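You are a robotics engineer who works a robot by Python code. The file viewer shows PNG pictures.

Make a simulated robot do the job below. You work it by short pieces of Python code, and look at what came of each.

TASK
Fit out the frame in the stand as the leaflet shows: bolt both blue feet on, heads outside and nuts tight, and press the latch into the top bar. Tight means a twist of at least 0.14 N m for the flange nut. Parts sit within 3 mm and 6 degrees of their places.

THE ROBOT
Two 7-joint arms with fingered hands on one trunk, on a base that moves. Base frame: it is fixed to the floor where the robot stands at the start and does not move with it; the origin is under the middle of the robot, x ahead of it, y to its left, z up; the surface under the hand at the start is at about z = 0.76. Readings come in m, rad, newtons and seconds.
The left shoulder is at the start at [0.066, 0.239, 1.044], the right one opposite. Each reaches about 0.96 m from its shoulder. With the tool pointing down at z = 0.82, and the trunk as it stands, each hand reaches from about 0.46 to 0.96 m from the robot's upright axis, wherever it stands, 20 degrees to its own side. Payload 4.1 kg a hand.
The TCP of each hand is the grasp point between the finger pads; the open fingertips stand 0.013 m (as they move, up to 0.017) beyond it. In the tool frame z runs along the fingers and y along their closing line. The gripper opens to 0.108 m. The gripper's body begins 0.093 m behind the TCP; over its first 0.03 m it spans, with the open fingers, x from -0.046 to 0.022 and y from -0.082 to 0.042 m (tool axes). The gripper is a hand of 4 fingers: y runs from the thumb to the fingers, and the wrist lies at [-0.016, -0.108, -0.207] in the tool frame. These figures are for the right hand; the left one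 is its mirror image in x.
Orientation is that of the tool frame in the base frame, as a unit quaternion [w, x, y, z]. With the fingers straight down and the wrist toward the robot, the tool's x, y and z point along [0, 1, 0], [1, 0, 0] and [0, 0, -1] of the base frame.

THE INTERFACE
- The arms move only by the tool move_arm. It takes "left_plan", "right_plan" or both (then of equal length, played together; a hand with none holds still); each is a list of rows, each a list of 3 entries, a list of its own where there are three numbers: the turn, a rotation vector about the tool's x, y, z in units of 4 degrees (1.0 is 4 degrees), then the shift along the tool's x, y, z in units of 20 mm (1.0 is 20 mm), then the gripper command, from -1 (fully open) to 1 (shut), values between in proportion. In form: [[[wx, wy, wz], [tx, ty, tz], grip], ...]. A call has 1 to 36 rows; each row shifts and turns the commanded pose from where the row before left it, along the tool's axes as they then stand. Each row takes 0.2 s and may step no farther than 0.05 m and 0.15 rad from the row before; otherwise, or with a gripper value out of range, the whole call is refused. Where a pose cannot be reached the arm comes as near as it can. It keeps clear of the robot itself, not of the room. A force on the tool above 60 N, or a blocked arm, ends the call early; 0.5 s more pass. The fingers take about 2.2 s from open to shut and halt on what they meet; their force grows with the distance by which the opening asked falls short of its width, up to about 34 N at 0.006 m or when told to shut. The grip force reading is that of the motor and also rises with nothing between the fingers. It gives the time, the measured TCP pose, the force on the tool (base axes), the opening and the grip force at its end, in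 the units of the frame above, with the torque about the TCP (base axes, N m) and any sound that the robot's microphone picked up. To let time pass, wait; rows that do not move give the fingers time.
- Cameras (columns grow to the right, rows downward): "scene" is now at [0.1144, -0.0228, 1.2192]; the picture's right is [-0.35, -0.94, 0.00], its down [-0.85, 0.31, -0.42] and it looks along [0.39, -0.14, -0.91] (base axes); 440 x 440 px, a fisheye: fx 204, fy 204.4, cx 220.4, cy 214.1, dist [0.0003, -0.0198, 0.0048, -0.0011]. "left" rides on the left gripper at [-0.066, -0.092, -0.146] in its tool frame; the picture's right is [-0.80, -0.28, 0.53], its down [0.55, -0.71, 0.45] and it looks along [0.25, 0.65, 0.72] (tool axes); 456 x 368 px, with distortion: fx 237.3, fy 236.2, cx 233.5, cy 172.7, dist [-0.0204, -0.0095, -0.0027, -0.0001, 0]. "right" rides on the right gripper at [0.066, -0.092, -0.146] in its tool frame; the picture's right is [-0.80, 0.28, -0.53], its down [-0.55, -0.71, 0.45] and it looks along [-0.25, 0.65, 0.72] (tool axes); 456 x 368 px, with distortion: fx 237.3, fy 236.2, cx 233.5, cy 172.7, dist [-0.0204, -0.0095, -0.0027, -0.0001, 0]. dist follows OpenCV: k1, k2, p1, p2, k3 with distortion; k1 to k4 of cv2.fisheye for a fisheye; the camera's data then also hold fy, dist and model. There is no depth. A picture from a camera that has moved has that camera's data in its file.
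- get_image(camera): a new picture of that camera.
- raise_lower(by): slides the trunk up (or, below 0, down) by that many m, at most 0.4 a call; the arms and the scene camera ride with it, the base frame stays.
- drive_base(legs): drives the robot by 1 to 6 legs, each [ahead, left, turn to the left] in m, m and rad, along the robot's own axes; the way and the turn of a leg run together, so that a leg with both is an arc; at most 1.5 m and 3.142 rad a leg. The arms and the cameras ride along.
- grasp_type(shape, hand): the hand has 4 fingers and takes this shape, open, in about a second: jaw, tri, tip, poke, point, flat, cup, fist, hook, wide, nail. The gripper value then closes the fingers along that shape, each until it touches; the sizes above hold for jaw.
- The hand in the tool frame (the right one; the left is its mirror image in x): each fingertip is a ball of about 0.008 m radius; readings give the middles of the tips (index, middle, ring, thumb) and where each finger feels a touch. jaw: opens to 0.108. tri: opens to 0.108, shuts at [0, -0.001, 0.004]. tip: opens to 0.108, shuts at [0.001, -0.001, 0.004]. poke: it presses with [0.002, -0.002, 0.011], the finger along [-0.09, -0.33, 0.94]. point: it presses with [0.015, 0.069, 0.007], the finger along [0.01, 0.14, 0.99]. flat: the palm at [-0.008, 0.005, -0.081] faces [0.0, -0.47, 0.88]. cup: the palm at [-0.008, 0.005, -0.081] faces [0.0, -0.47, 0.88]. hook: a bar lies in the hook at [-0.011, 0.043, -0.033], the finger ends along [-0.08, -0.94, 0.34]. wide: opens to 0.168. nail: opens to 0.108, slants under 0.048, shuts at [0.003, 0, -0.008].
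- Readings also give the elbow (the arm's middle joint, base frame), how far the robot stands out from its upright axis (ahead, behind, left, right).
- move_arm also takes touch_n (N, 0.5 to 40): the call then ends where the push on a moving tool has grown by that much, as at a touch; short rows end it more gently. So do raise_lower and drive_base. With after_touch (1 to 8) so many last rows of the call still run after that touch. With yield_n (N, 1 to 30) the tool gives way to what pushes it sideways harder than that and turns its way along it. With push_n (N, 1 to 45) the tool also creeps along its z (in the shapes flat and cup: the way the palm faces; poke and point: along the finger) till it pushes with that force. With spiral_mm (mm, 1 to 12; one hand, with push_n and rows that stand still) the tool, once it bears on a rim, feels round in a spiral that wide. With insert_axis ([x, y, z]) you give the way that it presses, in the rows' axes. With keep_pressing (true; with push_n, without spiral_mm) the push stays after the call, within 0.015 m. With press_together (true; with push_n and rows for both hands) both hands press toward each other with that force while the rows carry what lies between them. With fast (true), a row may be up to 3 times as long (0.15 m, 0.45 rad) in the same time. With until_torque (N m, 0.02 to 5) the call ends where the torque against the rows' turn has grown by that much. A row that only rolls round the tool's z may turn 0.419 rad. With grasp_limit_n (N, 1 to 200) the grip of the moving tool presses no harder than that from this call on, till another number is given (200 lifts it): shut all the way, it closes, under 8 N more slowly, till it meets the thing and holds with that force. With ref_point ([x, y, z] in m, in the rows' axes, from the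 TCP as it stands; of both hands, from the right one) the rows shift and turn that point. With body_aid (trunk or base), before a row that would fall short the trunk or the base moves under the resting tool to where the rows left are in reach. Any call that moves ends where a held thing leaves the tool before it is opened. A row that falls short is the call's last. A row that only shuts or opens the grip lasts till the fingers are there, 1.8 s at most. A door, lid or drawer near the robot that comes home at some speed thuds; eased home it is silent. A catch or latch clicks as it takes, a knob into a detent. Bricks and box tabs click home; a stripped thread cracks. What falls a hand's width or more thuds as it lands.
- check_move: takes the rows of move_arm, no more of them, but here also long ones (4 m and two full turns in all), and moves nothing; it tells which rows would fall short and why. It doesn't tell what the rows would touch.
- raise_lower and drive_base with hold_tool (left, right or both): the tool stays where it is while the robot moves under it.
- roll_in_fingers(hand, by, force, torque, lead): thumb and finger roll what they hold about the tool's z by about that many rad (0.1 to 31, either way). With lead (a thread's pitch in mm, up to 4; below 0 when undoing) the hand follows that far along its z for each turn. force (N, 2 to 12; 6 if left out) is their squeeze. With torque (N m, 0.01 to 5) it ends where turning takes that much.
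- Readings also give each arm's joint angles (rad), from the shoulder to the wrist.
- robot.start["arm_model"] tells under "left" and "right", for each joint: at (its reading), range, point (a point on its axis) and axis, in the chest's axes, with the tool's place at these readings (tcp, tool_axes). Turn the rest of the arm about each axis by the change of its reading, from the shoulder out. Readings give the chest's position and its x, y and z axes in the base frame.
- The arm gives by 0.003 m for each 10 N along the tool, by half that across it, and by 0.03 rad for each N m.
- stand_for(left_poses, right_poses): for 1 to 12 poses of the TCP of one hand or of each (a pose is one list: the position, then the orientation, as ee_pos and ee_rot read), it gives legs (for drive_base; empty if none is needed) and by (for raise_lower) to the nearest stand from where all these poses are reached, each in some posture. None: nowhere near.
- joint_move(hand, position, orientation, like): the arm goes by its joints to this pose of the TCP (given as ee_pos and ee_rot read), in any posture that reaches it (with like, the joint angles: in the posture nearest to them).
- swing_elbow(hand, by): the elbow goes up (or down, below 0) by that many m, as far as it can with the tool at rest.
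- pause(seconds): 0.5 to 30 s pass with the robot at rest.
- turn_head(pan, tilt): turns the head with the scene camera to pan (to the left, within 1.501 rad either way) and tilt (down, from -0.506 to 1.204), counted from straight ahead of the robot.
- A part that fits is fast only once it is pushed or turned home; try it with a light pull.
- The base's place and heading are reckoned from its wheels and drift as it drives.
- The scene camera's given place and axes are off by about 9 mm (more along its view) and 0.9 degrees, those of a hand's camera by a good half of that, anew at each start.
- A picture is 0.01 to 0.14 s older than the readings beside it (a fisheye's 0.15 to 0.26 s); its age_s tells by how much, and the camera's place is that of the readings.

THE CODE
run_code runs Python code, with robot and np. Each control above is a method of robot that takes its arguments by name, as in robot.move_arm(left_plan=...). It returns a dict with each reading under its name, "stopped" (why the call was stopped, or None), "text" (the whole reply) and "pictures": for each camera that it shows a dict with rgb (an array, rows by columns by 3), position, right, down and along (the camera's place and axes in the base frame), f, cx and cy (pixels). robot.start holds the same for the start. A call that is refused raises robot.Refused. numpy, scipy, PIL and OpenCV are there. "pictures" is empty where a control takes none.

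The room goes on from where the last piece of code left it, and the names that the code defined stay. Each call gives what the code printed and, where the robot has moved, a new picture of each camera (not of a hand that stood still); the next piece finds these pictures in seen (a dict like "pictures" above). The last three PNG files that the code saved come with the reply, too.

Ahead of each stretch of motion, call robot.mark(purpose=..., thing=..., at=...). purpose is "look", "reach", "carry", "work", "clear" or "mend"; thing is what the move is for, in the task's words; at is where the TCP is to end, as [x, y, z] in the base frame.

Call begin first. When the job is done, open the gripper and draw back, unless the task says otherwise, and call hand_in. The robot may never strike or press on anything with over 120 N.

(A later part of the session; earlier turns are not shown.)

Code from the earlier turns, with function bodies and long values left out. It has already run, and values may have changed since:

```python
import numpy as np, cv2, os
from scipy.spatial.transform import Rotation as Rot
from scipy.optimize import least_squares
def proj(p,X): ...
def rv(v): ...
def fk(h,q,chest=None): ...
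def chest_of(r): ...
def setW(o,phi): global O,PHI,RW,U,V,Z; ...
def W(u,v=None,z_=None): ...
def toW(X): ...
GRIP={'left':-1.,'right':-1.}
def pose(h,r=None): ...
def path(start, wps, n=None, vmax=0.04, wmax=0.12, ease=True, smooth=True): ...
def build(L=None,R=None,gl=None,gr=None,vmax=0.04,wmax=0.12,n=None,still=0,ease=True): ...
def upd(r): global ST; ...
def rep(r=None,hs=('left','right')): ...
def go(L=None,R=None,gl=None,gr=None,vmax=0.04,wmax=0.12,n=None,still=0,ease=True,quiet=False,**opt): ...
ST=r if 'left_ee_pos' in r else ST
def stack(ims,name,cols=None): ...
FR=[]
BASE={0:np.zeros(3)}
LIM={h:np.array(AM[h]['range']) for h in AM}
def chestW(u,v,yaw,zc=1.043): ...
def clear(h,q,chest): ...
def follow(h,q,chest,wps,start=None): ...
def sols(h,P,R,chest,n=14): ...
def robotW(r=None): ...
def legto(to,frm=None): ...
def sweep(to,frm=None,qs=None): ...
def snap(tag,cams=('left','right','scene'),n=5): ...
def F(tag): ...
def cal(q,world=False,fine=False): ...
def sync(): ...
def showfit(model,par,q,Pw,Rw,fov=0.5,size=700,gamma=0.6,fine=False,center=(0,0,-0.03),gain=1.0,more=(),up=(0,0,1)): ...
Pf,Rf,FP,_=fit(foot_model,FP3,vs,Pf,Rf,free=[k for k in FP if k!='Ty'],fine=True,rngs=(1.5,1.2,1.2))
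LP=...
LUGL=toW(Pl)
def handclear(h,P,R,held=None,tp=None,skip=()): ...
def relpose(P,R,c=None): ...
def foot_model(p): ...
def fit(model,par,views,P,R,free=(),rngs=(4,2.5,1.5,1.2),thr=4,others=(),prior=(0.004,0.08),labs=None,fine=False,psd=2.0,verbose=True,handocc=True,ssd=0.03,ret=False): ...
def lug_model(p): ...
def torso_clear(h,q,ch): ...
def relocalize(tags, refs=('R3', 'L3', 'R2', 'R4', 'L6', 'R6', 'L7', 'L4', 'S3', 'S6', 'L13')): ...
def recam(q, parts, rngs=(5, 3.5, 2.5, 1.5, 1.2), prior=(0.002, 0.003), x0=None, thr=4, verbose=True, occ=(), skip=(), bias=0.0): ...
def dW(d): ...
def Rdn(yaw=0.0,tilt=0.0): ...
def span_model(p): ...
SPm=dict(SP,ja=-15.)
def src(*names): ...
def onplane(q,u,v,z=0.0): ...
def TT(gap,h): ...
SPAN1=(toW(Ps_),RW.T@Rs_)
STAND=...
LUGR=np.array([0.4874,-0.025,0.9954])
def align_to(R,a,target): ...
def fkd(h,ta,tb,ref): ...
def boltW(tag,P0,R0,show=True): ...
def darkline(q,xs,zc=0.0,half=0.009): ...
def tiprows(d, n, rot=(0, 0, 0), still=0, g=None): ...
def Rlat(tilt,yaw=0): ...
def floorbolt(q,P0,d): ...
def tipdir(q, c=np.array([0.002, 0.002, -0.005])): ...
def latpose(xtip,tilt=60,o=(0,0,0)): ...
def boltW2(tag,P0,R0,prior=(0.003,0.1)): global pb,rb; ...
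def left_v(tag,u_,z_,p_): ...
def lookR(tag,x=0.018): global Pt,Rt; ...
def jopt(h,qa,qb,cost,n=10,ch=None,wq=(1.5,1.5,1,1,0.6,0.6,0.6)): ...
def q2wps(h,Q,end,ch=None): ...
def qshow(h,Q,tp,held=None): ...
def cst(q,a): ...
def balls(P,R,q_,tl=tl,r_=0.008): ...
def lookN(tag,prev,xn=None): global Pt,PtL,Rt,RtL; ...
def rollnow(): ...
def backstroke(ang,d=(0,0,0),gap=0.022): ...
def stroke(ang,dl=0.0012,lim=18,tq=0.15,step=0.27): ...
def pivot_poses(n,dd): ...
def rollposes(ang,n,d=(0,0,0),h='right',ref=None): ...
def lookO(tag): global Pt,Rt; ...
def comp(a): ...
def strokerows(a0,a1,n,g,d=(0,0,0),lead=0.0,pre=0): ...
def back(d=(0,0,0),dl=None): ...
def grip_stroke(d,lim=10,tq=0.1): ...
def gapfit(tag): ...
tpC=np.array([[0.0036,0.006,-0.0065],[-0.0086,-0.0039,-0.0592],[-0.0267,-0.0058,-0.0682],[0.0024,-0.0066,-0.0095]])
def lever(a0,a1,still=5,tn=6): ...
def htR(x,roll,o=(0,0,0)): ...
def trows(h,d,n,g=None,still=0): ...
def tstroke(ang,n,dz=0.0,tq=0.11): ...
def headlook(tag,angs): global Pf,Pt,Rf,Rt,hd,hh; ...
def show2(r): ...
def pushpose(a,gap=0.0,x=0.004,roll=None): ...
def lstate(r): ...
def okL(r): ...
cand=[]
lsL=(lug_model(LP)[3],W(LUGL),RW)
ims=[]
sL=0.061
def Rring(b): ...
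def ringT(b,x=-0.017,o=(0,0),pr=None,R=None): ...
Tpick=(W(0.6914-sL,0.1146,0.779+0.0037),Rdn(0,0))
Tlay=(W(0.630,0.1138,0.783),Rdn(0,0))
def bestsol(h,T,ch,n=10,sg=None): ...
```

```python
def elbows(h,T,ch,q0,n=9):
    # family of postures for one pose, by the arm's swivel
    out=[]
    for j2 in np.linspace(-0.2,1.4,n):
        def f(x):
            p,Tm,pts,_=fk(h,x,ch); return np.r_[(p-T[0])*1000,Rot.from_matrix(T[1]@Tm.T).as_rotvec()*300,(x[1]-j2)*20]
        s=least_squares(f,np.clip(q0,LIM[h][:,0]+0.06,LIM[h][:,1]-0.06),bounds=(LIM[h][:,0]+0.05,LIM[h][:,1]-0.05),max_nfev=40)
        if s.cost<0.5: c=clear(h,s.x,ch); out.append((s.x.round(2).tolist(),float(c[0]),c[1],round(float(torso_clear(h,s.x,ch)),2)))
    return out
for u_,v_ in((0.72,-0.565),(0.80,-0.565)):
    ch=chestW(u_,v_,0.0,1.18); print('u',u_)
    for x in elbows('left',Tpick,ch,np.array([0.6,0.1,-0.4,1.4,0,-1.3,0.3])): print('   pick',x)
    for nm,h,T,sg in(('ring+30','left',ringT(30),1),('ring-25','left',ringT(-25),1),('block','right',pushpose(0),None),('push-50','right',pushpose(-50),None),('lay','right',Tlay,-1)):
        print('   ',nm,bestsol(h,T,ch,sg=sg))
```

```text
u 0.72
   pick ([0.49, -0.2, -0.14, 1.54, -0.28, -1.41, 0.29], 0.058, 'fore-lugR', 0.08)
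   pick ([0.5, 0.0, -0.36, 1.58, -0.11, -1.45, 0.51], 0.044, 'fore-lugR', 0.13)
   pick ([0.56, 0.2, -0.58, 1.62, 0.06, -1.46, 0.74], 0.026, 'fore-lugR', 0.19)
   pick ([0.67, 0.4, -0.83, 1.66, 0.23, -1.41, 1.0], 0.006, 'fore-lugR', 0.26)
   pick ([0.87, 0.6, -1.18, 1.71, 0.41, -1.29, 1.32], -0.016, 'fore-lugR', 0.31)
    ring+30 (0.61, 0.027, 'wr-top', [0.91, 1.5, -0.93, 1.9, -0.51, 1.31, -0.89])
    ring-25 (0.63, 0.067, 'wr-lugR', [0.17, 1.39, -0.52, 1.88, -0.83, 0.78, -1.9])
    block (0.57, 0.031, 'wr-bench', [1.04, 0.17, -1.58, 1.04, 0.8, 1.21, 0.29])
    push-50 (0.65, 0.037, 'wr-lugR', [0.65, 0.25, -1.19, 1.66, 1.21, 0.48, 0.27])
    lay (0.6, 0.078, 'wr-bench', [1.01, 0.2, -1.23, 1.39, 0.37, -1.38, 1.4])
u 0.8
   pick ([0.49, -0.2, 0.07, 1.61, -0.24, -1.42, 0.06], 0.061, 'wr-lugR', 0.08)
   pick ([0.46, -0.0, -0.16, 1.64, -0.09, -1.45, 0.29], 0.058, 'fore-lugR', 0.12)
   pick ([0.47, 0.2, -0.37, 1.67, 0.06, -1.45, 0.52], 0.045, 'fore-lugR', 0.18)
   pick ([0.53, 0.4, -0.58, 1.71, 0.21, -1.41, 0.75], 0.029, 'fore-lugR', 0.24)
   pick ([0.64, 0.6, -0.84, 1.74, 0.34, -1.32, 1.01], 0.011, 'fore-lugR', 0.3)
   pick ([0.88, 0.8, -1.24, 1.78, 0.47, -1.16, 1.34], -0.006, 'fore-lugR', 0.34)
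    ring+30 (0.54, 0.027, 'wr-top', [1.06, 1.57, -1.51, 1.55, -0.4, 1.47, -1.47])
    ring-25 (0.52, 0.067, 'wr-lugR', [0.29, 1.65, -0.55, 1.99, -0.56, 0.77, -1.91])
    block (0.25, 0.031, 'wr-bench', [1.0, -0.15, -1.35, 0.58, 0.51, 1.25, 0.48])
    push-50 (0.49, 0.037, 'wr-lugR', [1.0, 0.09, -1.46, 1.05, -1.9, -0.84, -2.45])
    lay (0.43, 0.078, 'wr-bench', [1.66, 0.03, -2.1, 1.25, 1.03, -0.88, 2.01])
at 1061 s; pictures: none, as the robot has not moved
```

```python
import time
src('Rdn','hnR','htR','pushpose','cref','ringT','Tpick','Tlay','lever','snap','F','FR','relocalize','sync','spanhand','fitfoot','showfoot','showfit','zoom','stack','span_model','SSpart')
for n in ['Rring','sL','SPAN0','SPAN1','SST','eR_','GRIP','STAND','BASE']:
    try: print(n, eval(n))
    except Exception as e: print(n,e)
```

```text
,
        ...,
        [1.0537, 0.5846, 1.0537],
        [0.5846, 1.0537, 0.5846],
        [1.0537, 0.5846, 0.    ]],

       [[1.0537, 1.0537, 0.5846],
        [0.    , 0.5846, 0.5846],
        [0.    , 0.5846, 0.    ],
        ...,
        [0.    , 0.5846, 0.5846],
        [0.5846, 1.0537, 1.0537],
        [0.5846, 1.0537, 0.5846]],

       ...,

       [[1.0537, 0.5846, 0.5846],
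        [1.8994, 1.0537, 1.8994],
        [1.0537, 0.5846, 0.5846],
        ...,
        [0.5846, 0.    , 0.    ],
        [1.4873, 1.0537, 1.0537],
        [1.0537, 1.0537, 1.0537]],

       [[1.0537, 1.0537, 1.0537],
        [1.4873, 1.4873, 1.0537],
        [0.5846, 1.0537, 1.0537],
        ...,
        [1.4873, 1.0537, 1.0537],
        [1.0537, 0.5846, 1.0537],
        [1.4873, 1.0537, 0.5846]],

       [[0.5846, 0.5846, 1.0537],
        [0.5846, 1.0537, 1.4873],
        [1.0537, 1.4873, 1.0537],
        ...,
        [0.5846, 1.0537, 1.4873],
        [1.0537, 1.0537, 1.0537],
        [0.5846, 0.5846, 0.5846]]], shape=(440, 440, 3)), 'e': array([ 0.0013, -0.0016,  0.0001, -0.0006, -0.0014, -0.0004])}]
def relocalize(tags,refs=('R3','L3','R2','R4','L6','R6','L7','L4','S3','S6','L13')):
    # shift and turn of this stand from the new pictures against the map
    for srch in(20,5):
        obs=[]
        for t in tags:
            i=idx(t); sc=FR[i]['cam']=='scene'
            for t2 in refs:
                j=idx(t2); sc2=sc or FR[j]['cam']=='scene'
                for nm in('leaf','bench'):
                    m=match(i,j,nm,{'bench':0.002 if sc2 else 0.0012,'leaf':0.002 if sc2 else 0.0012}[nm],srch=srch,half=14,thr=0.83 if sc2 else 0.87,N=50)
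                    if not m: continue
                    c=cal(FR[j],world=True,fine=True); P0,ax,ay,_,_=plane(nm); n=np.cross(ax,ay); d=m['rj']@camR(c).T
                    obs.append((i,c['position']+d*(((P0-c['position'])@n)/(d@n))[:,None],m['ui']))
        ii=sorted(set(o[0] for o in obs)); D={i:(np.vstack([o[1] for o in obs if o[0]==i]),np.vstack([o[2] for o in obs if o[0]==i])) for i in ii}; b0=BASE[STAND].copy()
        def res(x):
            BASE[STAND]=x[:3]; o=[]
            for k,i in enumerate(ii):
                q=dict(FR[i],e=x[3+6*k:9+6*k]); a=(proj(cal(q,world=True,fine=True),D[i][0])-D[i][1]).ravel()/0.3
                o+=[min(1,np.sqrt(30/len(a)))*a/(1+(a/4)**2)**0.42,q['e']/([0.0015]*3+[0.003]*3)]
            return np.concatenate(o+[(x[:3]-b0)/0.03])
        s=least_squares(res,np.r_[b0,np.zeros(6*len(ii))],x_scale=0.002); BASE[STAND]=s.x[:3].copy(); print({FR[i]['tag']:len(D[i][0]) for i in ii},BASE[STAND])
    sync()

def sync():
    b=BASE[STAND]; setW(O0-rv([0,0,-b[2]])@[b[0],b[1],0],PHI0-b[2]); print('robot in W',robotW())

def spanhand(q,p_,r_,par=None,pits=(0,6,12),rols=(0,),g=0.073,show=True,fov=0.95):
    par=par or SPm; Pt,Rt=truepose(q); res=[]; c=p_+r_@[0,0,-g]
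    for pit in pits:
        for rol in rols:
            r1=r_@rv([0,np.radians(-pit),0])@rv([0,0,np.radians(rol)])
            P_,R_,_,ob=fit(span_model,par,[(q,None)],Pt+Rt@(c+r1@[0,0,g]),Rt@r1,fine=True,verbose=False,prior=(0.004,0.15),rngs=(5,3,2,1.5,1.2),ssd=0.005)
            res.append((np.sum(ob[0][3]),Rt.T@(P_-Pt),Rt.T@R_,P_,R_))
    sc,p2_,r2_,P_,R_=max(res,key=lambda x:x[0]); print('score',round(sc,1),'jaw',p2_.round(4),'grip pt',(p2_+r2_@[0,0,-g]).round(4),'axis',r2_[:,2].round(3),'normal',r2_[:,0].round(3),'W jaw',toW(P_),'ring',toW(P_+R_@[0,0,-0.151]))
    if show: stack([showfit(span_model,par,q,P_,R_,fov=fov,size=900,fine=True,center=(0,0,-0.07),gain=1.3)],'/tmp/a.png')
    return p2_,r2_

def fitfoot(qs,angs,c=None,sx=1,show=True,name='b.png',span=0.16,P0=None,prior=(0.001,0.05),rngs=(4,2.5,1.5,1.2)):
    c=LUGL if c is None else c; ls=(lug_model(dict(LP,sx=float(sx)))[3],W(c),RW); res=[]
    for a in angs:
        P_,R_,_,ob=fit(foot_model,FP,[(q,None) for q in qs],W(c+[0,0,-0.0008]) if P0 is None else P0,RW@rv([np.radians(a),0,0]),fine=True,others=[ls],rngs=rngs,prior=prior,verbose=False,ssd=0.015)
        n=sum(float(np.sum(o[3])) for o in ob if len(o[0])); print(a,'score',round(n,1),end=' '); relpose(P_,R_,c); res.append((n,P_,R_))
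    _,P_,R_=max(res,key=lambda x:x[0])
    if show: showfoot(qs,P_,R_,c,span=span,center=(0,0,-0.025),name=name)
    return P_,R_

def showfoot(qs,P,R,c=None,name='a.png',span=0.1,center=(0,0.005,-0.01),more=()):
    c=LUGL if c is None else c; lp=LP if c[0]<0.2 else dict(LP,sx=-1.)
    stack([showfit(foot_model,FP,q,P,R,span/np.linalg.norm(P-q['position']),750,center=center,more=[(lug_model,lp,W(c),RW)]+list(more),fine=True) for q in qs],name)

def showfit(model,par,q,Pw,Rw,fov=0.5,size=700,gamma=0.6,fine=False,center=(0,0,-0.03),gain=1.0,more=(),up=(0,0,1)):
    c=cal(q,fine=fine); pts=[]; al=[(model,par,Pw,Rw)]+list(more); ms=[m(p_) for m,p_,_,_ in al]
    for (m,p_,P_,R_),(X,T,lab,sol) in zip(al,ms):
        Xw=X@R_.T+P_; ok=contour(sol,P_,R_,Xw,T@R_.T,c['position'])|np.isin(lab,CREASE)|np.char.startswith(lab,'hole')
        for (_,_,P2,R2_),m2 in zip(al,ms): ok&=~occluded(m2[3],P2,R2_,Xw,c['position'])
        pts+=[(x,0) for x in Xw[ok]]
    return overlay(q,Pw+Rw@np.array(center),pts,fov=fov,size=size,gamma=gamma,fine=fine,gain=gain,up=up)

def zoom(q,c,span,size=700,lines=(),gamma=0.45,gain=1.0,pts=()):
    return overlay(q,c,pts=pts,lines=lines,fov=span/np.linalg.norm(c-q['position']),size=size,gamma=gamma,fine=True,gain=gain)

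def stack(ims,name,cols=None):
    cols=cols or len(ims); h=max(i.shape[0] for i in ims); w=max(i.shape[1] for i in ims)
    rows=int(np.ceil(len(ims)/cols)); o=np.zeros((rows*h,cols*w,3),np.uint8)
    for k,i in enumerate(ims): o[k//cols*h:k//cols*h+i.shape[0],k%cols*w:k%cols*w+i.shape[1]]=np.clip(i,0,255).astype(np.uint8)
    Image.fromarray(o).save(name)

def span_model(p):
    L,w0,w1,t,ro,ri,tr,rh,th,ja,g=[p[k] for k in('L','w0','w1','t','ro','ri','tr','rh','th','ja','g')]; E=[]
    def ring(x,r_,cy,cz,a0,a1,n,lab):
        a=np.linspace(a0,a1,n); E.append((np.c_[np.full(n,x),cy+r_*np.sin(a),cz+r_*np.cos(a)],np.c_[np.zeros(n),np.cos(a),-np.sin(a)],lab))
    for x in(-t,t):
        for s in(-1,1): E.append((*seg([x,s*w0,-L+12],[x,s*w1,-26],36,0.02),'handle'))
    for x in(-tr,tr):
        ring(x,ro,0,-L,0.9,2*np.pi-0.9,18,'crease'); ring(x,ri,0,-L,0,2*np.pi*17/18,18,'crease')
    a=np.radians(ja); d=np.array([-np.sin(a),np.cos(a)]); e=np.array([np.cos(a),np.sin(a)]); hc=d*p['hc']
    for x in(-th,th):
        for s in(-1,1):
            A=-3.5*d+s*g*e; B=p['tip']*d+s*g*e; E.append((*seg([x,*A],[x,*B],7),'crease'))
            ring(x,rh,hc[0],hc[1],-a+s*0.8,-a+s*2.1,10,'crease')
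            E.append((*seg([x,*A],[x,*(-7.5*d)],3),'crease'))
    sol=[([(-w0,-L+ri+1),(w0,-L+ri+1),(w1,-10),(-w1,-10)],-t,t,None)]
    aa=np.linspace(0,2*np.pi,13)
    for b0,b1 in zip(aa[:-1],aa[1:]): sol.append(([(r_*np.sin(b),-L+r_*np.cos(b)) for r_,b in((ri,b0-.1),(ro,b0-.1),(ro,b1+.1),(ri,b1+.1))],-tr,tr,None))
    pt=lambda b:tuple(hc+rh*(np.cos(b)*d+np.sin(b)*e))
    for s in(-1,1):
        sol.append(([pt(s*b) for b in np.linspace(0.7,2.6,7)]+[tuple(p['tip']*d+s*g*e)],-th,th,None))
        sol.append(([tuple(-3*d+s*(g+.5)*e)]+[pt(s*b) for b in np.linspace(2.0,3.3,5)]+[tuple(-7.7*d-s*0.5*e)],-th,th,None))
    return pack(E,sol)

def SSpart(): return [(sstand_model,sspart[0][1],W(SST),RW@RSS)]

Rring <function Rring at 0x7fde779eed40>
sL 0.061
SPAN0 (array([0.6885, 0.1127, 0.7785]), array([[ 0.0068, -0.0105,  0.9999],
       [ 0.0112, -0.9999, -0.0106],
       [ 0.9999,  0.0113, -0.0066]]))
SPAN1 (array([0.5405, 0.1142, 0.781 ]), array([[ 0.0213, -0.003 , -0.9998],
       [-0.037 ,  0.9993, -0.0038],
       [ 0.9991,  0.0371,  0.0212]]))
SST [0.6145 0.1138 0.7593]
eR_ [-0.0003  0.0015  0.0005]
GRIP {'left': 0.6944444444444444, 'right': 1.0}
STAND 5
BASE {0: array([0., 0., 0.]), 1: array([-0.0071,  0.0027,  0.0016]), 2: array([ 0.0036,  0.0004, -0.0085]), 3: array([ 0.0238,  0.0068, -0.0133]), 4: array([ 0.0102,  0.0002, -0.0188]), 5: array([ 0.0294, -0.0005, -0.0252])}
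at 1061 s; pictures: none, as the robot has not moved
```

```python
print(toW(Tpick[0]),toW(Tlay[0]),ST['trunk travel left (down, up)'],ST['head pan, tilt'])
print(LIM['left'].round(2).tolist())
t0=time.time()
qpk=None
for (u,v,yw,zc) in [(0.74,-0.565,0,1.183),(0.74,-0.52,0,1.183),(0.76,-0.52,0.15,1.183),(0.72,-0.52,-0.15,1.183),(0.76,-0.50,0.0,1.183),(0.80,-0.50,0.25,1.183),(0.76,-0.50,0.0,1.10)]:
    ch=chestW(u,v,yw,zc); print((u,v,yw,zc))
    b=bestsol('left',Tpick,ch,8,sg=-1); print('  pick',b)
    if b: print('     ',[(e[0][1],e[1],e[2],e[3]) for e in elbows('left',Tpick,ch,np.array(b[3]),9)][:5])
    print('  ring30',bestsol('left',ringT(30),ch,6,sg=1)); print('  ring-25',bestsol('left',ringT(-25),ch,6,sg=1)); print('  push',bestsol('right',pushpose(0),ch,8,sg=1)); print('  lay',bestsol('right',Tlay,ch,6))
print(time.time()-t0)
```

```text
[0.6304 0.1146 0.7827] [0.63   0.1138 0.783 ] [-0.69, 0.25] [-0.119, 0.6]
[[-1.15, 2.97], [-0.4, 2.57], [-2.57, 2.57], [0.03, 2.51], [-2.86, 2.86], [-2.01, 2.01], [-3.0, 3.0]]
(0.74, -0.565, 0, 1.183)
  pick (0.45, 0.045, 'fore-lugR', [0.49, 0.05, -0.36, 1.6, -0.07, -1.45, 0.51])
      [(-0.2, 0.06, 'fore-lugR', 0.08), (-0.0, 0.048, 'fore-lugR', 0.13), (0.2, 0.032, 'fore-lugR', 0.19), (0.4, 0.012, 'fore-lugR', 0.25), (0.6, -0.008, 'fore-lugR', 0.31)]
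  ring30 (0.6, 0.027, 'wr-top', [0.77, 1.46, -1.05, 1.64, -0.55, 1.41, -1.22])
  ring-25 (0.57, 0.067, 'wr-lugR', [0.47, 1.61, -1.06, 1.94, -0.37, 0.62, -2.32])
  push (0.51, 0.031, 'wr-bench', [1.08, 0.11, -1.64, 0.97, 0.87, 1.25, 0.27])
  lay (0.61, 0.078, 'wr-bench', [1.16, 0.21, -1.43, 1.36, 0.52, -1.29, 1.57])
(0.74, -0.52, 0, 1.183)
  pick (0.36, 0.049, 'fore-lugR', [0.38, -0.04, -0.32, 1.74, -0.17, -1.5, 0.42])
      [(-0.2, 0.059, 'fore-lugR', 0.05), (-0.0, 0.046, 'fore-lugR', 0.1), (0.2, 0.028, 'fore-lugR', 0.17), (0.4, 0.007, 'fore-lugR', 0.23), (0.6, -0.016, 'fore-lugR', 0.28)]
  ring30 (0.51, 0.027, 'wr-top', [0.67, 1.58, -0.72, 2.0, -0.5, 1.32, -0.91])
  ring-25 (0.58, 0.067, 'wr-lugR', [-0.11, 1.32, -0.21, 1.93, -0.94, 0.89, -1.87])
  push (0.59, 0.031, 'wr-bench', [1.07, 0.19, -1.67, 1.22, 0.93, 1.16, 0.11])
  lay (0.57, 0.078, 'wr-bench', [1.04, 0.21, -1.35, 1.51, 0.4, -1.44, 1.56])
(0.76, -0.52, 0.15, 1.183)
  pick (0.5, 0.037, 'fore-lugR', [0.51, 0.1, -0.59, 1.67, 0.02, -1.46, 0.62])
      [(-0.2, 0.058, 'fore-lugR', 0.06), (0.0, 0.045, 'fore-lugR', 0.12), (0.2, 0.026, 'fore-lugR', 0.19), (0.4, 0.006, 'fore-lugR', 0.25), (0.6, -0.019, 'fore-lugR', 0.3)]
  ring30 (0.69, 0.027, 'wr-top', [1.29, 1.42, -1.71, 1.69, -0.39, 1.32, -1.42])
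  ring-25 (0.34, 0.067, 'wr-lugR', [0.4, 1.46, -0.58, 2.17, -0.93, 0.75, -1.57])
  push (0.6, 0.031, 'wr-bench', [0.69, 0.2, -1.1, 1.22, 0.25, 0.93, 0.42])
  lay (0.7, 0.078, 'wr-bench', [1.28, 0.4, -1.4, 1.39, 0.69, -1.31, 1.56])
(0.72, -0.52, -0.15, 1.183)
  pick (0.45, 0.033, 'fore-lugR', [0.32, 0.16, -0.37, 1.87, -0.1, -1.56, 0.61])
      [(-0.2, 0.06, 'fore-lugR', 0.04), (0.0, 0.047, 'fore-lugR', 0.09), (0.2, 0.028, 'fore-lugR', 0.15), (0.4, 0.008, 'fore-lugR', 0.22), (0.6, -0.015, 'fore-lugR', 0.27)]
  ring30 (0.61, 0.027, 'wr-top', [0.11, 1.73, -0.59, 1.9, -0.45, 1.25, -1.34])
  ring-25 (0.41, 0.067, 'wr-lugR', [-0.62, 1.62, -0.08, 2.1, -0.41, 0.55, -2.36])
  push (0.43, 0.031, 'wr-bench', [1.14, 0.03, -1.77, 1.07, 0.95, 1.25, 0.2])
  lay (0.53, 0.078, 'wr-bench', [1.3, 0.13, -1.64, 1.44, 0.6, -1.24, 1.72])
(0.76, -0.5, 0.0, 1.183)
  pick (0.47, 0.029, 'fore-lugR', [0.38, 0.23, -0.53, 1.87, 0.01, -1.54, 0.67])
      [(-0.2, 0.061, 'wr-lugR', 0.04), (0.0, 0.05, 'fore-lugR', 0.09), (0.2, 0.032, 'fore-lugR', 0.16), (0.4, 0.011, 'fore-lugR', 0.22), (0.6, -0.011, 'fore-lugR', 0.27)]
  ring30 (0.67, 0.027, 'wr-top', [0.67, 1.65, -1.1, 1.82, -0.48, 1.34, -1.35])
  ring-25 (0.53, 0.067, 'wr-lugR', [-0.21, 1.53, -0.31, 1.98, -0.64, 0.75, -2.16])
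  push (0.52, 0.031, 'wr-bench', [0.93, 0.12, -1.12, 1.0, 0.29, 1.04, 0.62])
  lay (0.61, 0.078, 'wr-bench', [1.18, 0.22, -1.54, 1.55, 0.52, -1.4, 1.75])
(0.8, -0.5, 0.25, 1.183)
  pick (0.46, 0.045, 'fore-lugR', [0.5, 0.06, -0.58, 1.67, 0.03, -1.45, 0.51])
      [(-0.2, 0.061, 'wr-lugR', 0.06), (-0.0, 0.05, 'fore-lugR', 0.12), (0.2, 0.032, 'fore-lugR', 0.19), (0.4, 0.012, 'fore-lugR', 0.25), (0.6, -0.013, 'fore-lugR', 0.3)]
  ring30 (0.6, 0.027, 'wr-top', [1.37, 1.34, -1.81, 1.6, -0.37, 1.41, -1.49])
  ring-25 (0.76, 0.067, 'wr-lugR', [0.37, 1.25, -0.61, 1.75, -0.9, 1.04, -1.95])
  push (0.76, 0.031, 'wr-bench', [1.0, 0.36, -1.36, 1.11, 0.76, 1.08, 0.3])
  lay (0.52, 0.078, 'wr-bench', [1.14, 0.43, -1.53, 1.69, 0.53, -1.49, 1.91])
(0.76, -0.5, 0.0, 1.1)
  pick (0.25, 0.046, 'fore-lugR', [0.45, 0.01, -0.31, 1.95, -0.11, -1.76, 0.4])
      [(-0.2, 0.061, 'fore-lugR', 0.07), (-0.0, 0.046, 'fore-lugR', 0.12), (0.2, 0.025, 'fore-lugR', 0.18), (0.4, 0.001, 'fore-lugR', 0.24), (0.6, -0.019, 'fore-lugR', 0.28)]
  ring30 (0.54, 0.027, 'wr-top', [0.51, 1.66, -0.68, 1.83, -0.48, 1.47, -1.14])
  ring-25 (0.18, 0.067, 'wr-lugR', [-0.27, 1.32, 0.4, 2.33, -1.0, 1.05, -1.3])
  push (0.48, 0.031, 'wr-bench', [0.76, 0.08, -1.06, 1.33, 0.13, 0.76, 0.57])
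  lay (0.7, 0.078, 'wr-bench', [1.64, 0.3, -1.83, 1.72, 0.87, -1.22, 2.04])
6.922587633132935
at 1061 s; pictures: none, as the robot has not moved
```

```python
for (u,v,yw,zc) in [(0.78,-0.50,0.05,1.183),(0.80,-0.48,0.08,1.183),(0.80,-0.50,0.1,1.15)]:
    ch=chestW(u,v,yw,zc); print((u,v,yw,zc))
    b=bestsol('left',Tpick,ch,8,sg=-1); print('  pick',b)
    if b: print('     ',[(e[0][1],e[1],e[2],e[3]) for e in elbows('left',Tpick,ch,np.array(b[3]),9)][:5])
    print('  ring20',bestsol('left',ringT(20),ch,6,sg=1)); print('  ring-30',bestsol('left',ringT(-30),ch,6,sg=1)); print('  push',bestsol('right',pushpose(0),ch,8,sg=1)); print('  lay',bestsol('right',Tlay,ch,6))
o=snap('222',n=3)
ims=[cv2.resize(np.clip((o[c]['rgb']/255.)**0.7*255,0,255).astype(np.uint8),None,fx=1.6,fy=1.6,interpolation=cv2.INTER_CUBIC) for c in('scene','left','right')]
stack(ims,'a.png',2); print(ST['stands out'])
```

```text
(0.78, -0.5, 0.05, 1.183)
  pick (0.47, 0.046, 'fore-lugR', [0.36, 0.07, -0.4, 1.82, -0.07, -1.52, 0.46])
      [(-0.2, 0.061, 'wr-lugR', 0.04), (-0.0, 0.052, 'fore-lugR', 0.1), (0.2, 0.035, 'fore-lugR', 0.16), (0.4, 0.015, 'fore-lugR', 0.23), (0.6, -0.005, 'fore-lugR', 0.28)]
  ring20 (0.7, 0.043, 'wr-top', [0.74, 1.65, -1.17, 1.81, -0.51, 1.26, -1.53])
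  ring-30 (0.62, 0.068, 'wr-lugR', [-0.14, 1.35, -0.23, 1.89, -0.82, 0.88, -2.1])
  push (0.58, 0.031, 'wr-bench', [1.08, 0.18, -1.69, 1.27, 1.02, 1.13, -0.01])
  lay (0.49, 0.078, 'wr-bench', [0.99, 0.16, -1.3, 1.5, 0.34, -1.52, 1.56])
(0.8, -0.48, 0.08, 1.183)
  pick (0.48, 0.043, 'fore-lugR', [0.34, 0.14, -0.46, 1.88, -0.02, -1.53, 0.5])
      [(-0.2, 0.061, 'wr-lugR', 0.03), (0.0, 0.054, 'fore-lugR', 0.09), (0.2, 0.039, 'fore-lugR', 0.15), (0.4, 0.019, 'fore-lugR', 0.22), (0.6, -0.001, 'fore-lugR', 0.27)]
  ring20 (0.5, 0.043, 'wr-top', [0.63, 1.66, -0.75, 2.01, -0.51, 1.29, -1.17])
  ring-30 (0.35, 0.068, 'wr-lugR', [-0.09, 1.62, -0.21, 2.16, -0.66, 0.71, -1.95])
  push (0.4, 0.031, 'wr-bench', [0.64, -0.0, -1.04, 1.13, 0.04, 0.9, 0.5])
  lay (0.52, 0.078, 'wr-bench', [1.15, 0.21, -1.5, 1.57, 0.49, -1.49, 1.8])
(0.8, -0.5, 0.1, 1.15)
  pick (0.4, 0.053, 'fore-lugR', [0.41, 0.0, -0.34, 1.83, -0.07, -1.59, 0.35])
      [(-0.2, 0.061, 'wr-lugR', 0.06), (0.0, 0.053, 'fore-lugR', 0.11), (0.2, 0.036, 'fore-lugR', 0.17), (0.4, 0.016, 'fore-lugR', 0.24), (0.6, -0.003, 'fore-lugR', 0.28)]
  ring20 (0.61, 0.043, 'wr-top', [0.69, 1.58, -0.97, 1.74, -0.56, 1.4, -1.41])
  ring-30 (0.69, 0.068, 'wr-lugR', [-0.02, 1.07, 0.04, 1.82, -1.12, 1.26, -1.83])
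  push (0.48, 0.031, 'wr-bench', [0.73, 0.08, -1.1, 1.22, 0.23, 0.84, 0.43])
  lay (0.46, 0.078, 'wr-bench', [1.13, 0.23, -1.38, 1.58, 0.48, -1.55, 1.69])
[0.653, 0.289, 0.321, 0.496]
at 1063 s; pictures: a.png
```

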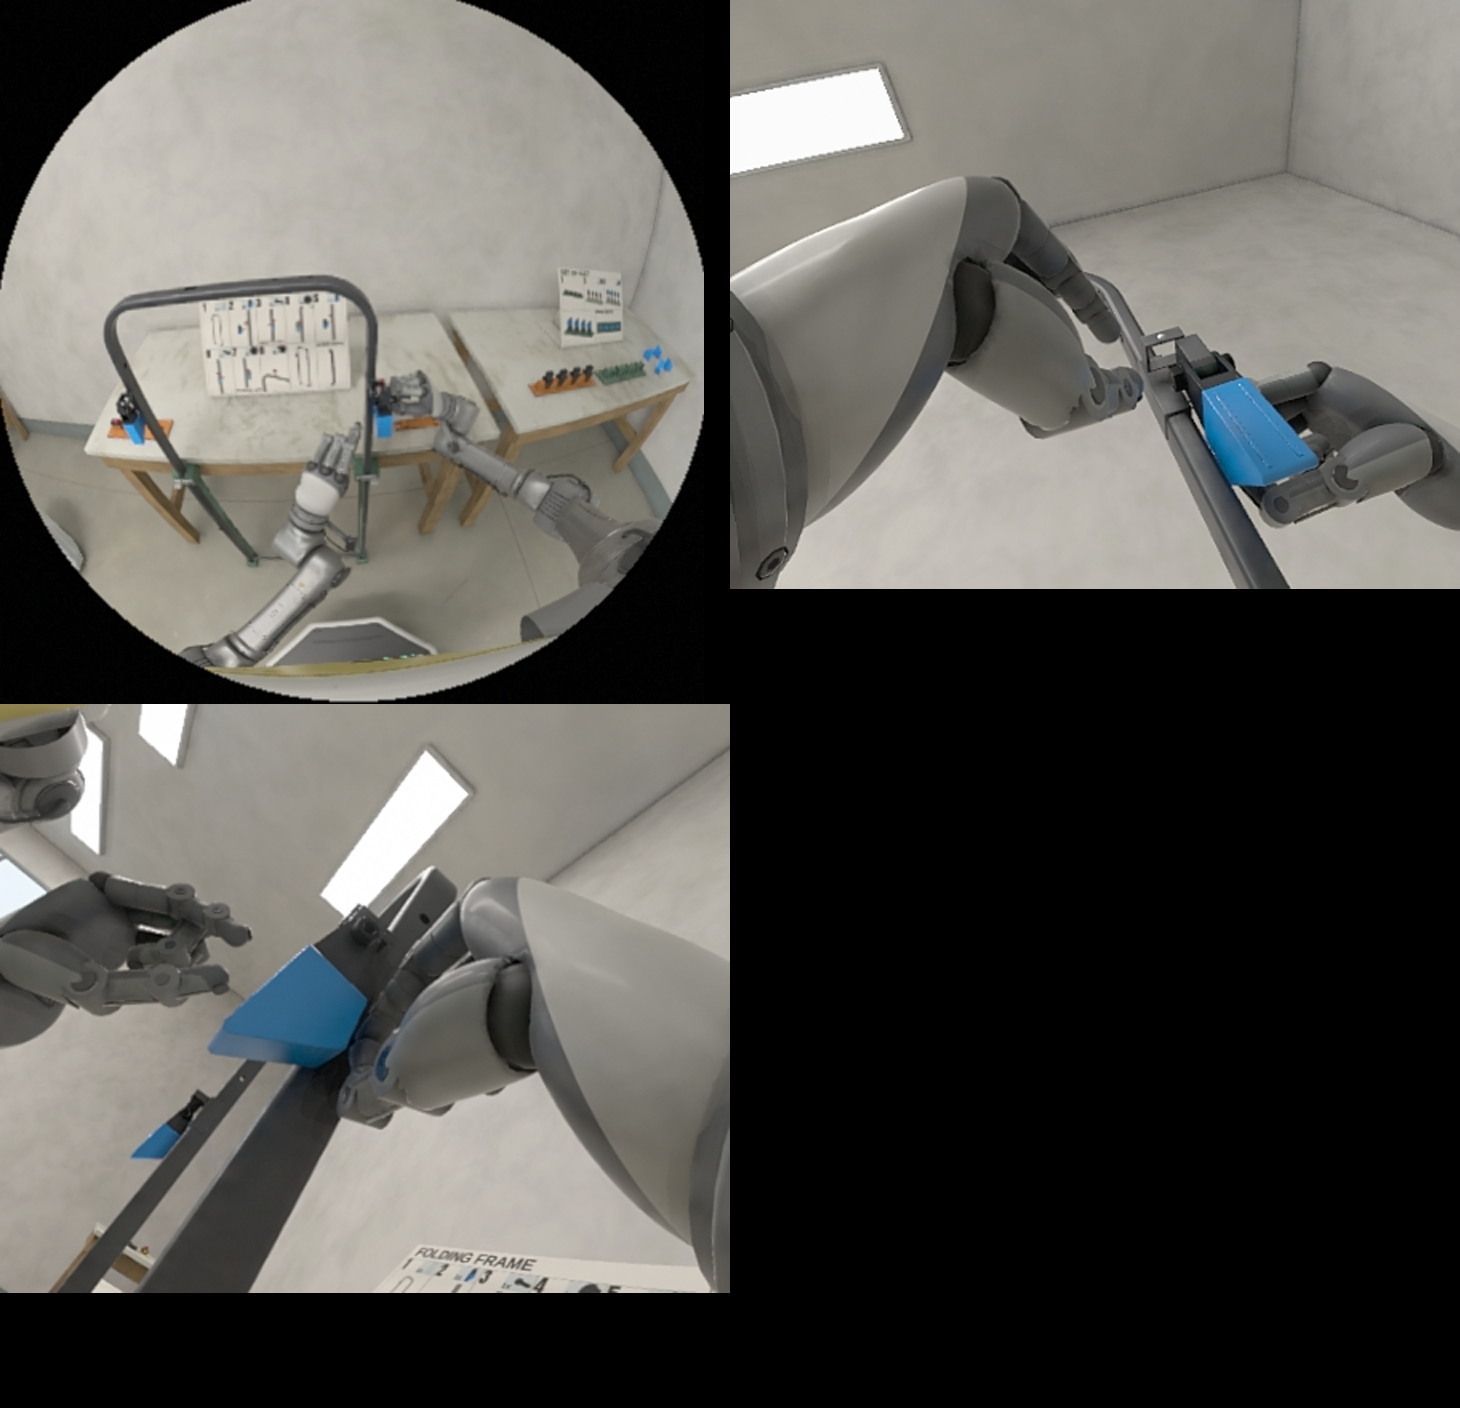

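```python
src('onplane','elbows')
q=F('S222')
for px in[(331,242),(371,238),(400,236),(312,271),(277,197),(320,272)]:
    try: print(px,toW(onplane(q,px,0.76)))
    except Exception as e: print(e)
ST5=ST
NEW=(0.78,-0.50,0.05)
chN=chestW(*NEW,1.183)
PL_,RL_=pose('left'); PR_,RR_=pose('right')
print(toW(PL_),toW(PR_),(RW.T@RR_).round(2),(RW.T@RL_).round(2))
print(legto(NEW))
```

```text
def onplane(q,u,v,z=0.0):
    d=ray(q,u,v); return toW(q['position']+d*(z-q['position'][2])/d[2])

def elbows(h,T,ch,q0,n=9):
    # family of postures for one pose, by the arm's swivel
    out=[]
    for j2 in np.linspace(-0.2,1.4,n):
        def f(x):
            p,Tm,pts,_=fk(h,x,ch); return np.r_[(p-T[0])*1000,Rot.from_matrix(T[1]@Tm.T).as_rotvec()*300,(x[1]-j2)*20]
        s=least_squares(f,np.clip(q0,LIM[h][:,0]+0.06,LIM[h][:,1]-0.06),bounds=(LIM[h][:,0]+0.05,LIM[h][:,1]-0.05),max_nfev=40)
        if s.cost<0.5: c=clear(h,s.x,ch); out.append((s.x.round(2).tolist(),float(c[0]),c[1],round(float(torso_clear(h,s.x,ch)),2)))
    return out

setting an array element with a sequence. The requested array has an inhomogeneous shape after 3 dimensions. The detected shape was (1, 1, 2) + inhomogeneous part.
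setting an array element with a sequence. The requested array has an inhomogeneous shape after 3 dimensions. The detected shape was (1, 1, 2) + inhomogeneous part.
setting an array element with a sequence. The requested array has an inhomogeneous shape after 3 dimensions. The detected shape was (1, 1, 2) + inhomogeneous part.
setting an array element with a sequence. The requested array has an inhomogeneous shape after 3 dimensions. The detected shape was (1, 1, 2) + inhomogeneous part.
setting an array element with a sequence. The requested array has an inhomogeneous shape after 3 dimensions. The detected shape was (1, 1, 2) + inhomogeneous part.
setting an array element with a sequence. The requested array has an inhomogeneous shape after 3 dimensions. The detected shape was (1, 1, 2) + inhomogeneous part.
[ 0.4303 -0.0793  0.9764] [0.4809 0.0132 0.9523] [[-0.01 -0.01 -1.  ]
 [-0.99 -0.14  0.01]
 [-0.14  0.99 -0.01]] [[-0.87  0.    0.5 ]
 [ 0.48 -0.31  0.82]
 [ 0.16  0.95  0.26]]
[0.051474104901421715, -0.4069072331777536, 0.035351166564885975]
at 1063 s; pictures: none, as the robot has not moved
```

```python
for px in[(331,242),(371,238),(400,236),(312,271),(277,197),(320,272)]: print(px,onplane(q,*px,0.76).round(3))
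ch=chest_of(ST)
wl=[(PL_+dW([-0.03,-0.065,0.015]),RW@rv([-0.35,0,0.15])@RW.T@RL_)]
wr=[(PR_+dW([0.065,0.004,0.005]),RR_),(PR_+dW([0.085,-0.03,0.02]),RR_),(PR_+dW([0.09,-0.11,0.035]),RR_)]
fl=follow('left',np.array(ST['left_joint angles']),ch,wl); fr=follow('right',np.array(ST['right_joint angles']),ch,wr)
print(fl); print(fr)
for P,R in path(pose('right'),wr,8): print(toW(P).round(3),handclear('right',P,R,tp=tpC))
sweep(NEW,qs={'left':fl[-1][0],'right':fr[-1][0]})
for s in np.linspace(0,1,9):
    f0=robotW(); c2=chestW(*(f0+(np.array(NEW)-f0)*s),1.183); p,T,_,_=fk('left',fl[-1][0],c2); print(toW(p).round(3),handclear('left',p,T))
```

```text
(331, 242) [1.019 0.21  0.76 ]
(371, 238) [1.318 0.188 0.76 ]
(400, 236) [1.607 0.151 0.76 ]
(312, 271) [0.827 0.054 0.76 ]
(277, 197) [0.872 0.675 0.76 ]
(320, 272) [0.862 0.04  0.76 ]
[(array([-0.47, -0.05, -0.85,  2.23,  0.02,  0.28, -0.44]), np.float64(0.0), (np.float64(0.132), 'wr-lugR'), (array([ 0.19, -0.65,  0.83]), array([ 0.31, -0.33,  0.89])))]
[(array([ 0.5 ,  0.64, -0.69,  1.13, -0.03,  1.54,  1.  ]), np.float64(0.0), (np.float64(0.037), 'wr-bench'), (array([ 0.81, -0.28,  0.92]), array([0.75, 0.05, 0.85]))), (array([ 0.41,  0.72, -0.64,  1.3 , -0.03,  1.49,  1.02]), np.float64(0.0), (np.float64(0.047), 'wr-bench'), (array([ 0.84, -0.31,  0.92]), array([0.77, 0.01, 0.87]))), (array([ 0.2 ,  0.82, -0.57,  1.62, -0.05,  1.38,  1.  ]), np.float64(0.0), (np.float64(0.071), 'wr-bench'), (array([ 0.88, -0.39,  0.92]), array([ 0.78, -0.07,  0.88])))]
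[0.494 0.014 0.953] (-0.0045, 'f1-footR')
[0.518 0.015 0.955] (0.0134, 'f1-footR')
[0.546 0.017 0.958] (0.0405, 'wrist-bench')
[ 0.56  -0.006  0.968] (0.052, 'wrist-bench')
[ 0.567 -0.032  0.975] (0.0619, 'th1-footR')
[ 0.569 -0.06   0.98 ] (0.0653, 'th1-footR')
[ 0.57  -0.084  0.985] (0.0749, 'th1-footR')
[ 0.571 -0.097  0.987] (0.0821, 'th1-footR')
[ 0.37 -0.56] 0.01 [ 0.4  -0.15  0.99] 0.187 wr-lugR [ 0.57 -0.1   0.99] 0.112 wr-bench
[ 0.44 -0.55] 0.02 [ 0.46 -0.14  0.99] 0.154 wr-lugR [ 0.63 -0.09  0.99] 0.104 wr-bench
[ 0.51 -0.54] 0.03 [ 0.53 -0.13  0.99] 0.136 wr-lugR [ 0.7  -0.08  0.99] 0.097 wr-bench
[ 0.58 -0.53] 0.03 [ 0.59 -0.12  0.99] 0.138 wr-lugR [ 0.76 -0.07  0.99] 0.09 wr-bench
[ 0.65 -0.52] 0.04 [ 0.66 -0.11  0.99] 0.159 wr-lugR [ 0.83 -0.06  0.99] 0.084 wr-bench
[ 0.71 -0.51] 0.04 [ 0.72 -0.09  0.99] 0.195 wr-lugR [ 0.89 -0.04  0.99] 0.078 wr-bench
[ 0.78 -0.5 ] 0.05 [ 0.79 -0.08  0.99] 0.24 wr-lugR [ 0.96 -0.03  0.99] 0.074 wr-bench
[ 0.399 -0.147  0.991] (0.1092, 'f1-tubeR')
[ 0.447 -0.139  0.991] (0.0801, 'th1-footR')
[ 0.496 -0.131  0.991] (0.0685, 'th1-footR')
[ 0.545 -0.123  0.991] (0.0733, 'th1-footR')
[ 0.594 -0.115  0.991] (0.1017, 'th1-footR')
[ 0.642 -0.106  0.991] (0.1274, 'f3-footR')
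[ 0.691 -0.098  0.991] (0.159, 'f3-footR')
[ 0.74  -0.09   0.991] (0.1946, 'wrist-footR')
[ 0.789 -0.082  0.991] (0.226, 'wrist-footR')
at 1063 s; pictures: none, as the robot has not moved
```

```python
wl=[(PL_+dW([-0.02,-0.045,0.02]),RW@rv([-0.3,0,0.15])@RW.T@RL_)]
robot.mark(purpose='clear',thing='right blue foot',at=wr[-1][0].tolist())
go(L=wl,R=wr,vmax=0.028)
if not ST['stopped']:
    robot.mark(purpose='reach',thing='spanner',at=(Tpick[0]+[0,0,0.08]).tolist())
    r=upd(robot.drive_base(legs=[legto(NEW)])); rep(r); print(robotW())
    r=upd(robot.turn_head(pan=0.35,tilt=0.65)); print(r['stopped'])
```

```text
t 1065.7 stopped: None
  left W [ 0.4101 -0.122   0.9954] z [0.37  0.929 0.002] y [ 0.03  -0.014  0.999] F [-0.3  0.6  0.7] T [-0.02 -0.02 -0.02] gap 0.0186 gf 0.1 q [-0.377, -0.052, -0.836, 2.185, 0.101, 0.305, -0.518]
  right W [ 0.5722 -0.0965  0.9868] z [-1.     0.007 -0.007] y [-0.008 -0.137  0.99 ] F [ 0.8 -0.   0.1] T [ 0.04 -0.01  0.  ] gap 0.0002 gf 9.9 q [0.197, 0.82, -0.567, 1.625, -0.052, 1.375, 0.997]
  * left joints allow a turn about the tool's z of [1.92, 0.0]
  * right joints allow a turn about the tool's z of [2.443, -4.712]
t 1068.9 stopped: None
  left W [ 0.7848 -0.0553  0.9947] z [0.331 0.943 0.003] y [ 0.029 -0.013  1.   ] F [0.  0.6 0.1] T [ 0.    0.01 -0.01] gap 0.0186 gf 0.1 q [-0.377, -0.051, -0.836, 2.185, 0.101, 0.307, -0.518]
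  right W [ 0.9434 -0.0241  0.9863] z [-0.999 -0.032 -0.005] y [-0.001 -0.139  0.99 ] F [-0.1  0.9 -0.3] T [0.01 0.02 0.  ] gap 0.0002 gf 9.8 q [0.199, 0.82, -0.567, 1.623, -0.052, 1.377, 0.997]
[ 0.7663 -0.4991  0.0586]
None
at 1070 s; pictures: scene, right, left
```

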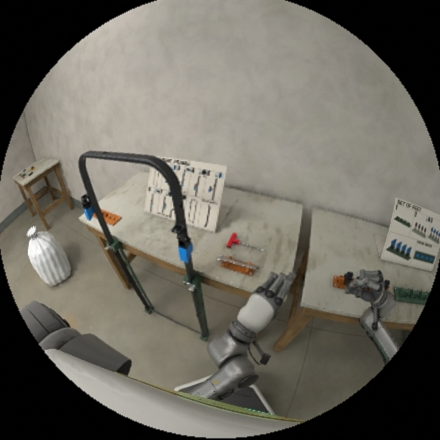

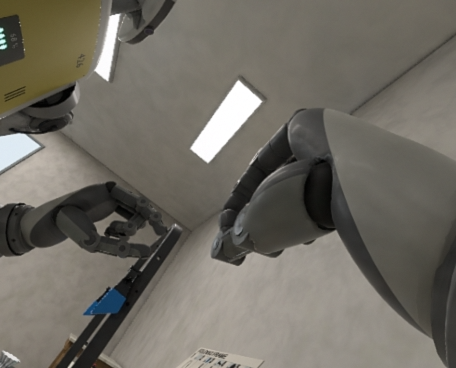

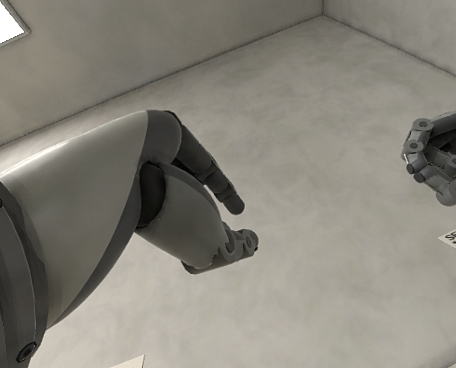

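```python
STAND+=1; BASE[STAND]=BASE[STAND-1].copy(); sync()
o=snap('223',cams=('scene','right'))
relocalize(['S223'])
ch=chest_of(ST)
Ppk=np.array([0.6304,0.1146,0.7827])
Tpre=(W(Ppk+[0.01,-0.01,0.075]),Rdn(0,0)); Tpick=(W(Ppk),Rdn(0,0))
qa=np.array(ST['left_joint angles'])
for e in elbows('left',Tpre,ch,np.array([0.3,0.07,-0.4,1.9,-0.07,-1.6,0.46]),17)[:7]: print(e)
for e in elbows('left',Tpick,ch,np.array([0.3,0.07,-0.4,1.9,-0.07,-1.6,0.46]),17)[:7]: print(e)
stack([showfit(span_model,SPm,F('S223'),W(SPAN1[0]+[0,0,-0.002]),RW@SPAN1[1],fov=0.4,size=900,fine=True,center=(0,0,-0.07))],'a.png')
```

```text
robot in W [ 0.7662 -0.4991  0.0586]
{'S223': 63} [ 0.0374  0.0041 -0.0307]
{'S223': 104} [ 0.0377  0.0049 -0.03  ]
robot in W [ 0.7729 -0.4986  0.0538]
([0.42, -0.2, -0.2, 1.92, -0.26, -1.71, 0.19], 0.079, 'fore-lugR', 0.06)
([0.42, -0.1, -0.28, 1.93, -0.18, -1.73, 0.3], 0.073, 'fore-lugR', 0.09)
([0.44, 0.0, -0.36, 1.95, -0.1, -1.74, 0.41], 0.065, 'fore-lugR', 0.11)
([0.46, 0.1, -0.44, 1.97, -0.02, -1.75, 0.53], 0.054, 'fore-lugR', 0.15)
([0.49, 0.2, -0.52, 1.99, 0.06, -1.74, 0.65], 0.043, 'fore-lugR', 0.18)
([0.52, 0.3, -0.6, 2.01, 0.14, -1.73, 0.77], 0.031, 'fore-lugR', 0.21)
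([0.57, 0.4, -0.69, 2.02, 0.22, -1.7, 0.89], 0.019, 'fore-lugR', 0.24)
([0.33, -0.2, -0.18, 1.79, -0.26, -1.49, 0.17], 0.061, 'wr-lugR', 0.04)
([0.33, -0.1, -0.27, 1.8, -0.19, -1.51, 0.28], 0.057, 'fore-lugR', 0.06)
([0.34, 0.0, -0.35, 1.82, -0.12, -1.52, 0.39], 0.051, 'fore-lugR', 0.09)
([0.36, 0.1, -0.44, 1.83, -0.05, -1.53, 0.51], 0.043, 'fore-lugR', 0.13)
([0.39, 0.2, -0.53, 1.85, 0.01, -1.53, 0.63], 0.034, 'fore-lugR', 0.16)
([0.43, 0.3, -0.62, 1.87, 0.08, -1.51, 0.75], 0.023, 'fore-lugR', 0.19)
([0.48, 0.4, -0.73, 1.88, 0.15, -1.49, 0.87], 0.013, 'fore-lugR', 0.23)
at 1073 s; pictures: a.png
```

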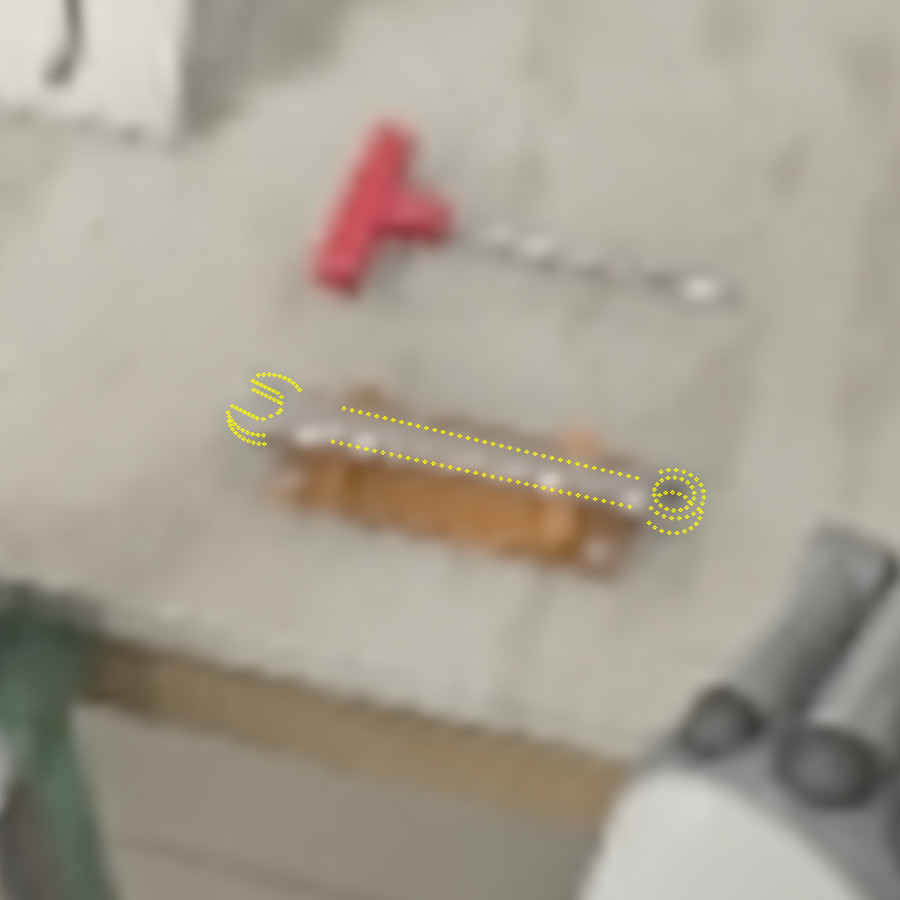

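```python
Tpre=(W(Ppk+[0.018,-0.005,0.06]),Rdn(0,0))
qb=np.array(elbows('left',Tpre,ch,np.array([0.3,0.07,-0.4,1.9,-0.07,-1.6,0.46]),17)[3][0]); print(qb)
def cst(q,a):
    return np.array([max(0,0.06-clear('left',q,ch)[0])*60,max(0,0.06-torso_clear('left',q,ch))*40,max(0,0.84-toW(a[0])[2])*60])
Q=jopt('left',qa,qb,cst,n=8); qshow('left',Q,TT(0.06,'left'))
wps=q2wps('left',Q,Tpre); print(path(pose('left'),wps,None,0.04,0.13))
print(robot.check_move(**build(L=wps,wmax=0.13))['text'])
```

```text
[ 0.45  0.1  -0.46  1.93 -0.03 -1.7   0.55]
[-0.38 -0.05 -0.84  2.18  0.1   0.31 -0.52] [ 0.793 -0.058  0.996] [0.34 0.94 0.  ] (0.2073, 'th1-bench') 0.228 wr-lugR -0.065 (0.1414, 'f1-f1')
[-0.14  0.21 -0.71  2.22  0.09  0.05 -0.36] [ 0.762 -0.012  0.971] [ 0.44  0.88 -0.15] (0.1257, 'wrist-footR') 0.137 wr-lugR 0.057 (0.1549, 'f1-f1')
[-0.03  0.28 -0.66  2.23  0.09 -0.21 -0.22] [0.746 0.023 0.953] [ 0.43  0.83 -0.35] (0.0863, 'wrist-footR') 0.098 wr-lugR 0.103 (0.1724, 'f1-th1')
[ 0.05  0.29 -0.63  2.23  0.07 -0.47 -0.08] [0.733 0.049 0.932] [ 0.37  0.76 -0.53] (0.0672, 'wrist-footR') 0.079 wr-lugR 0.121 (0.1912, 'f0-th1')
[ 0.13  0.26 -0.6   2.21  0.05 -0.73  0.05] [0.719 0.071 0.911] [ 0.29  0.66 -0.69] (0.0575, 'wrist-footR') 0.068 wr-lugR 0.128 (0.2152, 'f0-th1')
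[ 0.2   0.23 -0.57  2.18  0.03 -0.98  0.18] [0.703 0.089 0.891] [ 0.2   0.53 -0.82] (0.0571, 'wrist-footR') 0.063 wr-lugR 0.132 (0.2422, 'cam-th1')
[ 0.28  0.18 -0.53  2.12  0.01 -1.23  0.3 ] [0.685 0.102 0.872] [ 0.12  0.38 -0.92] (0.0619, 'wrist-lugR') 0.062 wr-lugR 0.133 (0.2284, 'cam-th1')
[ 0.36  0.14 -0.5   2.03 -0.01 -1.47  0.43] [0.666 0.11  0.856] [ 0.05  0.2  -0.98] (0.0656, 'th1-sstand') 0.06 fore-lugR 0.137 (0.217, 'cam-f1')
[ 0.45  0.1  -0.46  1.93 -0.03 -1.7   0.55] [0.647 0.11  0.844] [ 0.  0. -1.] (0.0613, 'th1-sstand') 0.056 fore-lugR 0.143 (0.2101, 'cam-f1')
18
every row is in reach
left fingertips at the last pose, as now bent (base frame): [[0.978, 1.052, 0.84], [0.972, 1.031, 0.895], [0.955, 1.024, 0.904], [0.983, 1.02, 0.841]]
at 1075 s; pictures: scene
```

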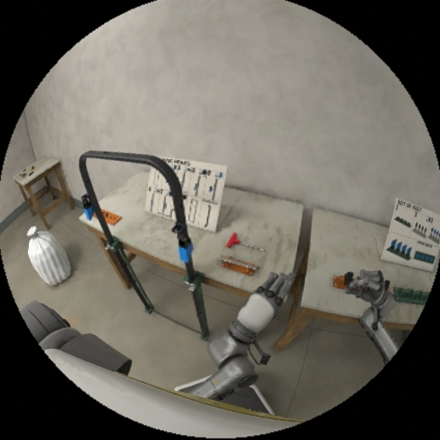

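```python
robot.mark(purpose='reach',thing='spanner',at=Tpick[0].tolist())
r=upd(robot.grasp_type(shape='tri',hand='left')); GRIP['left']=-1.0
g28=1-2*0.028/0.108
kw=build(L=wps,gl=g28,wmax=0.13); rows=kw['left_plan']; print(len(rows))
r=upd(robot.move_arm(left_plan=rows[:11])); GRIP['left']=g28; rep(r,['left']); ch=chest_of(ST); print(clear('left',np.array(ST['left_joint angles']),ch))
```

```text
18
t 1078.3 stopped: None
  left W [0.703  0.0908 0.8869] z [ 0.196  0.512 -0.837] y [0.437 0.718 0.542] F [ 0.8 -0.5 -0.4] T [-0.   -0.01 -0.03] gap 0.0267 gf 0.1 q [0.202, 0.218, -0.565, 2.175, 0.026, -1.005, 0.199]
  * left joints allow a turn about the tool's z of [5.411, -0.349]
(np.float64(0.063), 'wr-lugR', array([ 0.46, -0.33,  0.82]), array([ 0.6 , -0.09,  1.  ]))
at 1078 s; pictures: scene, left
```

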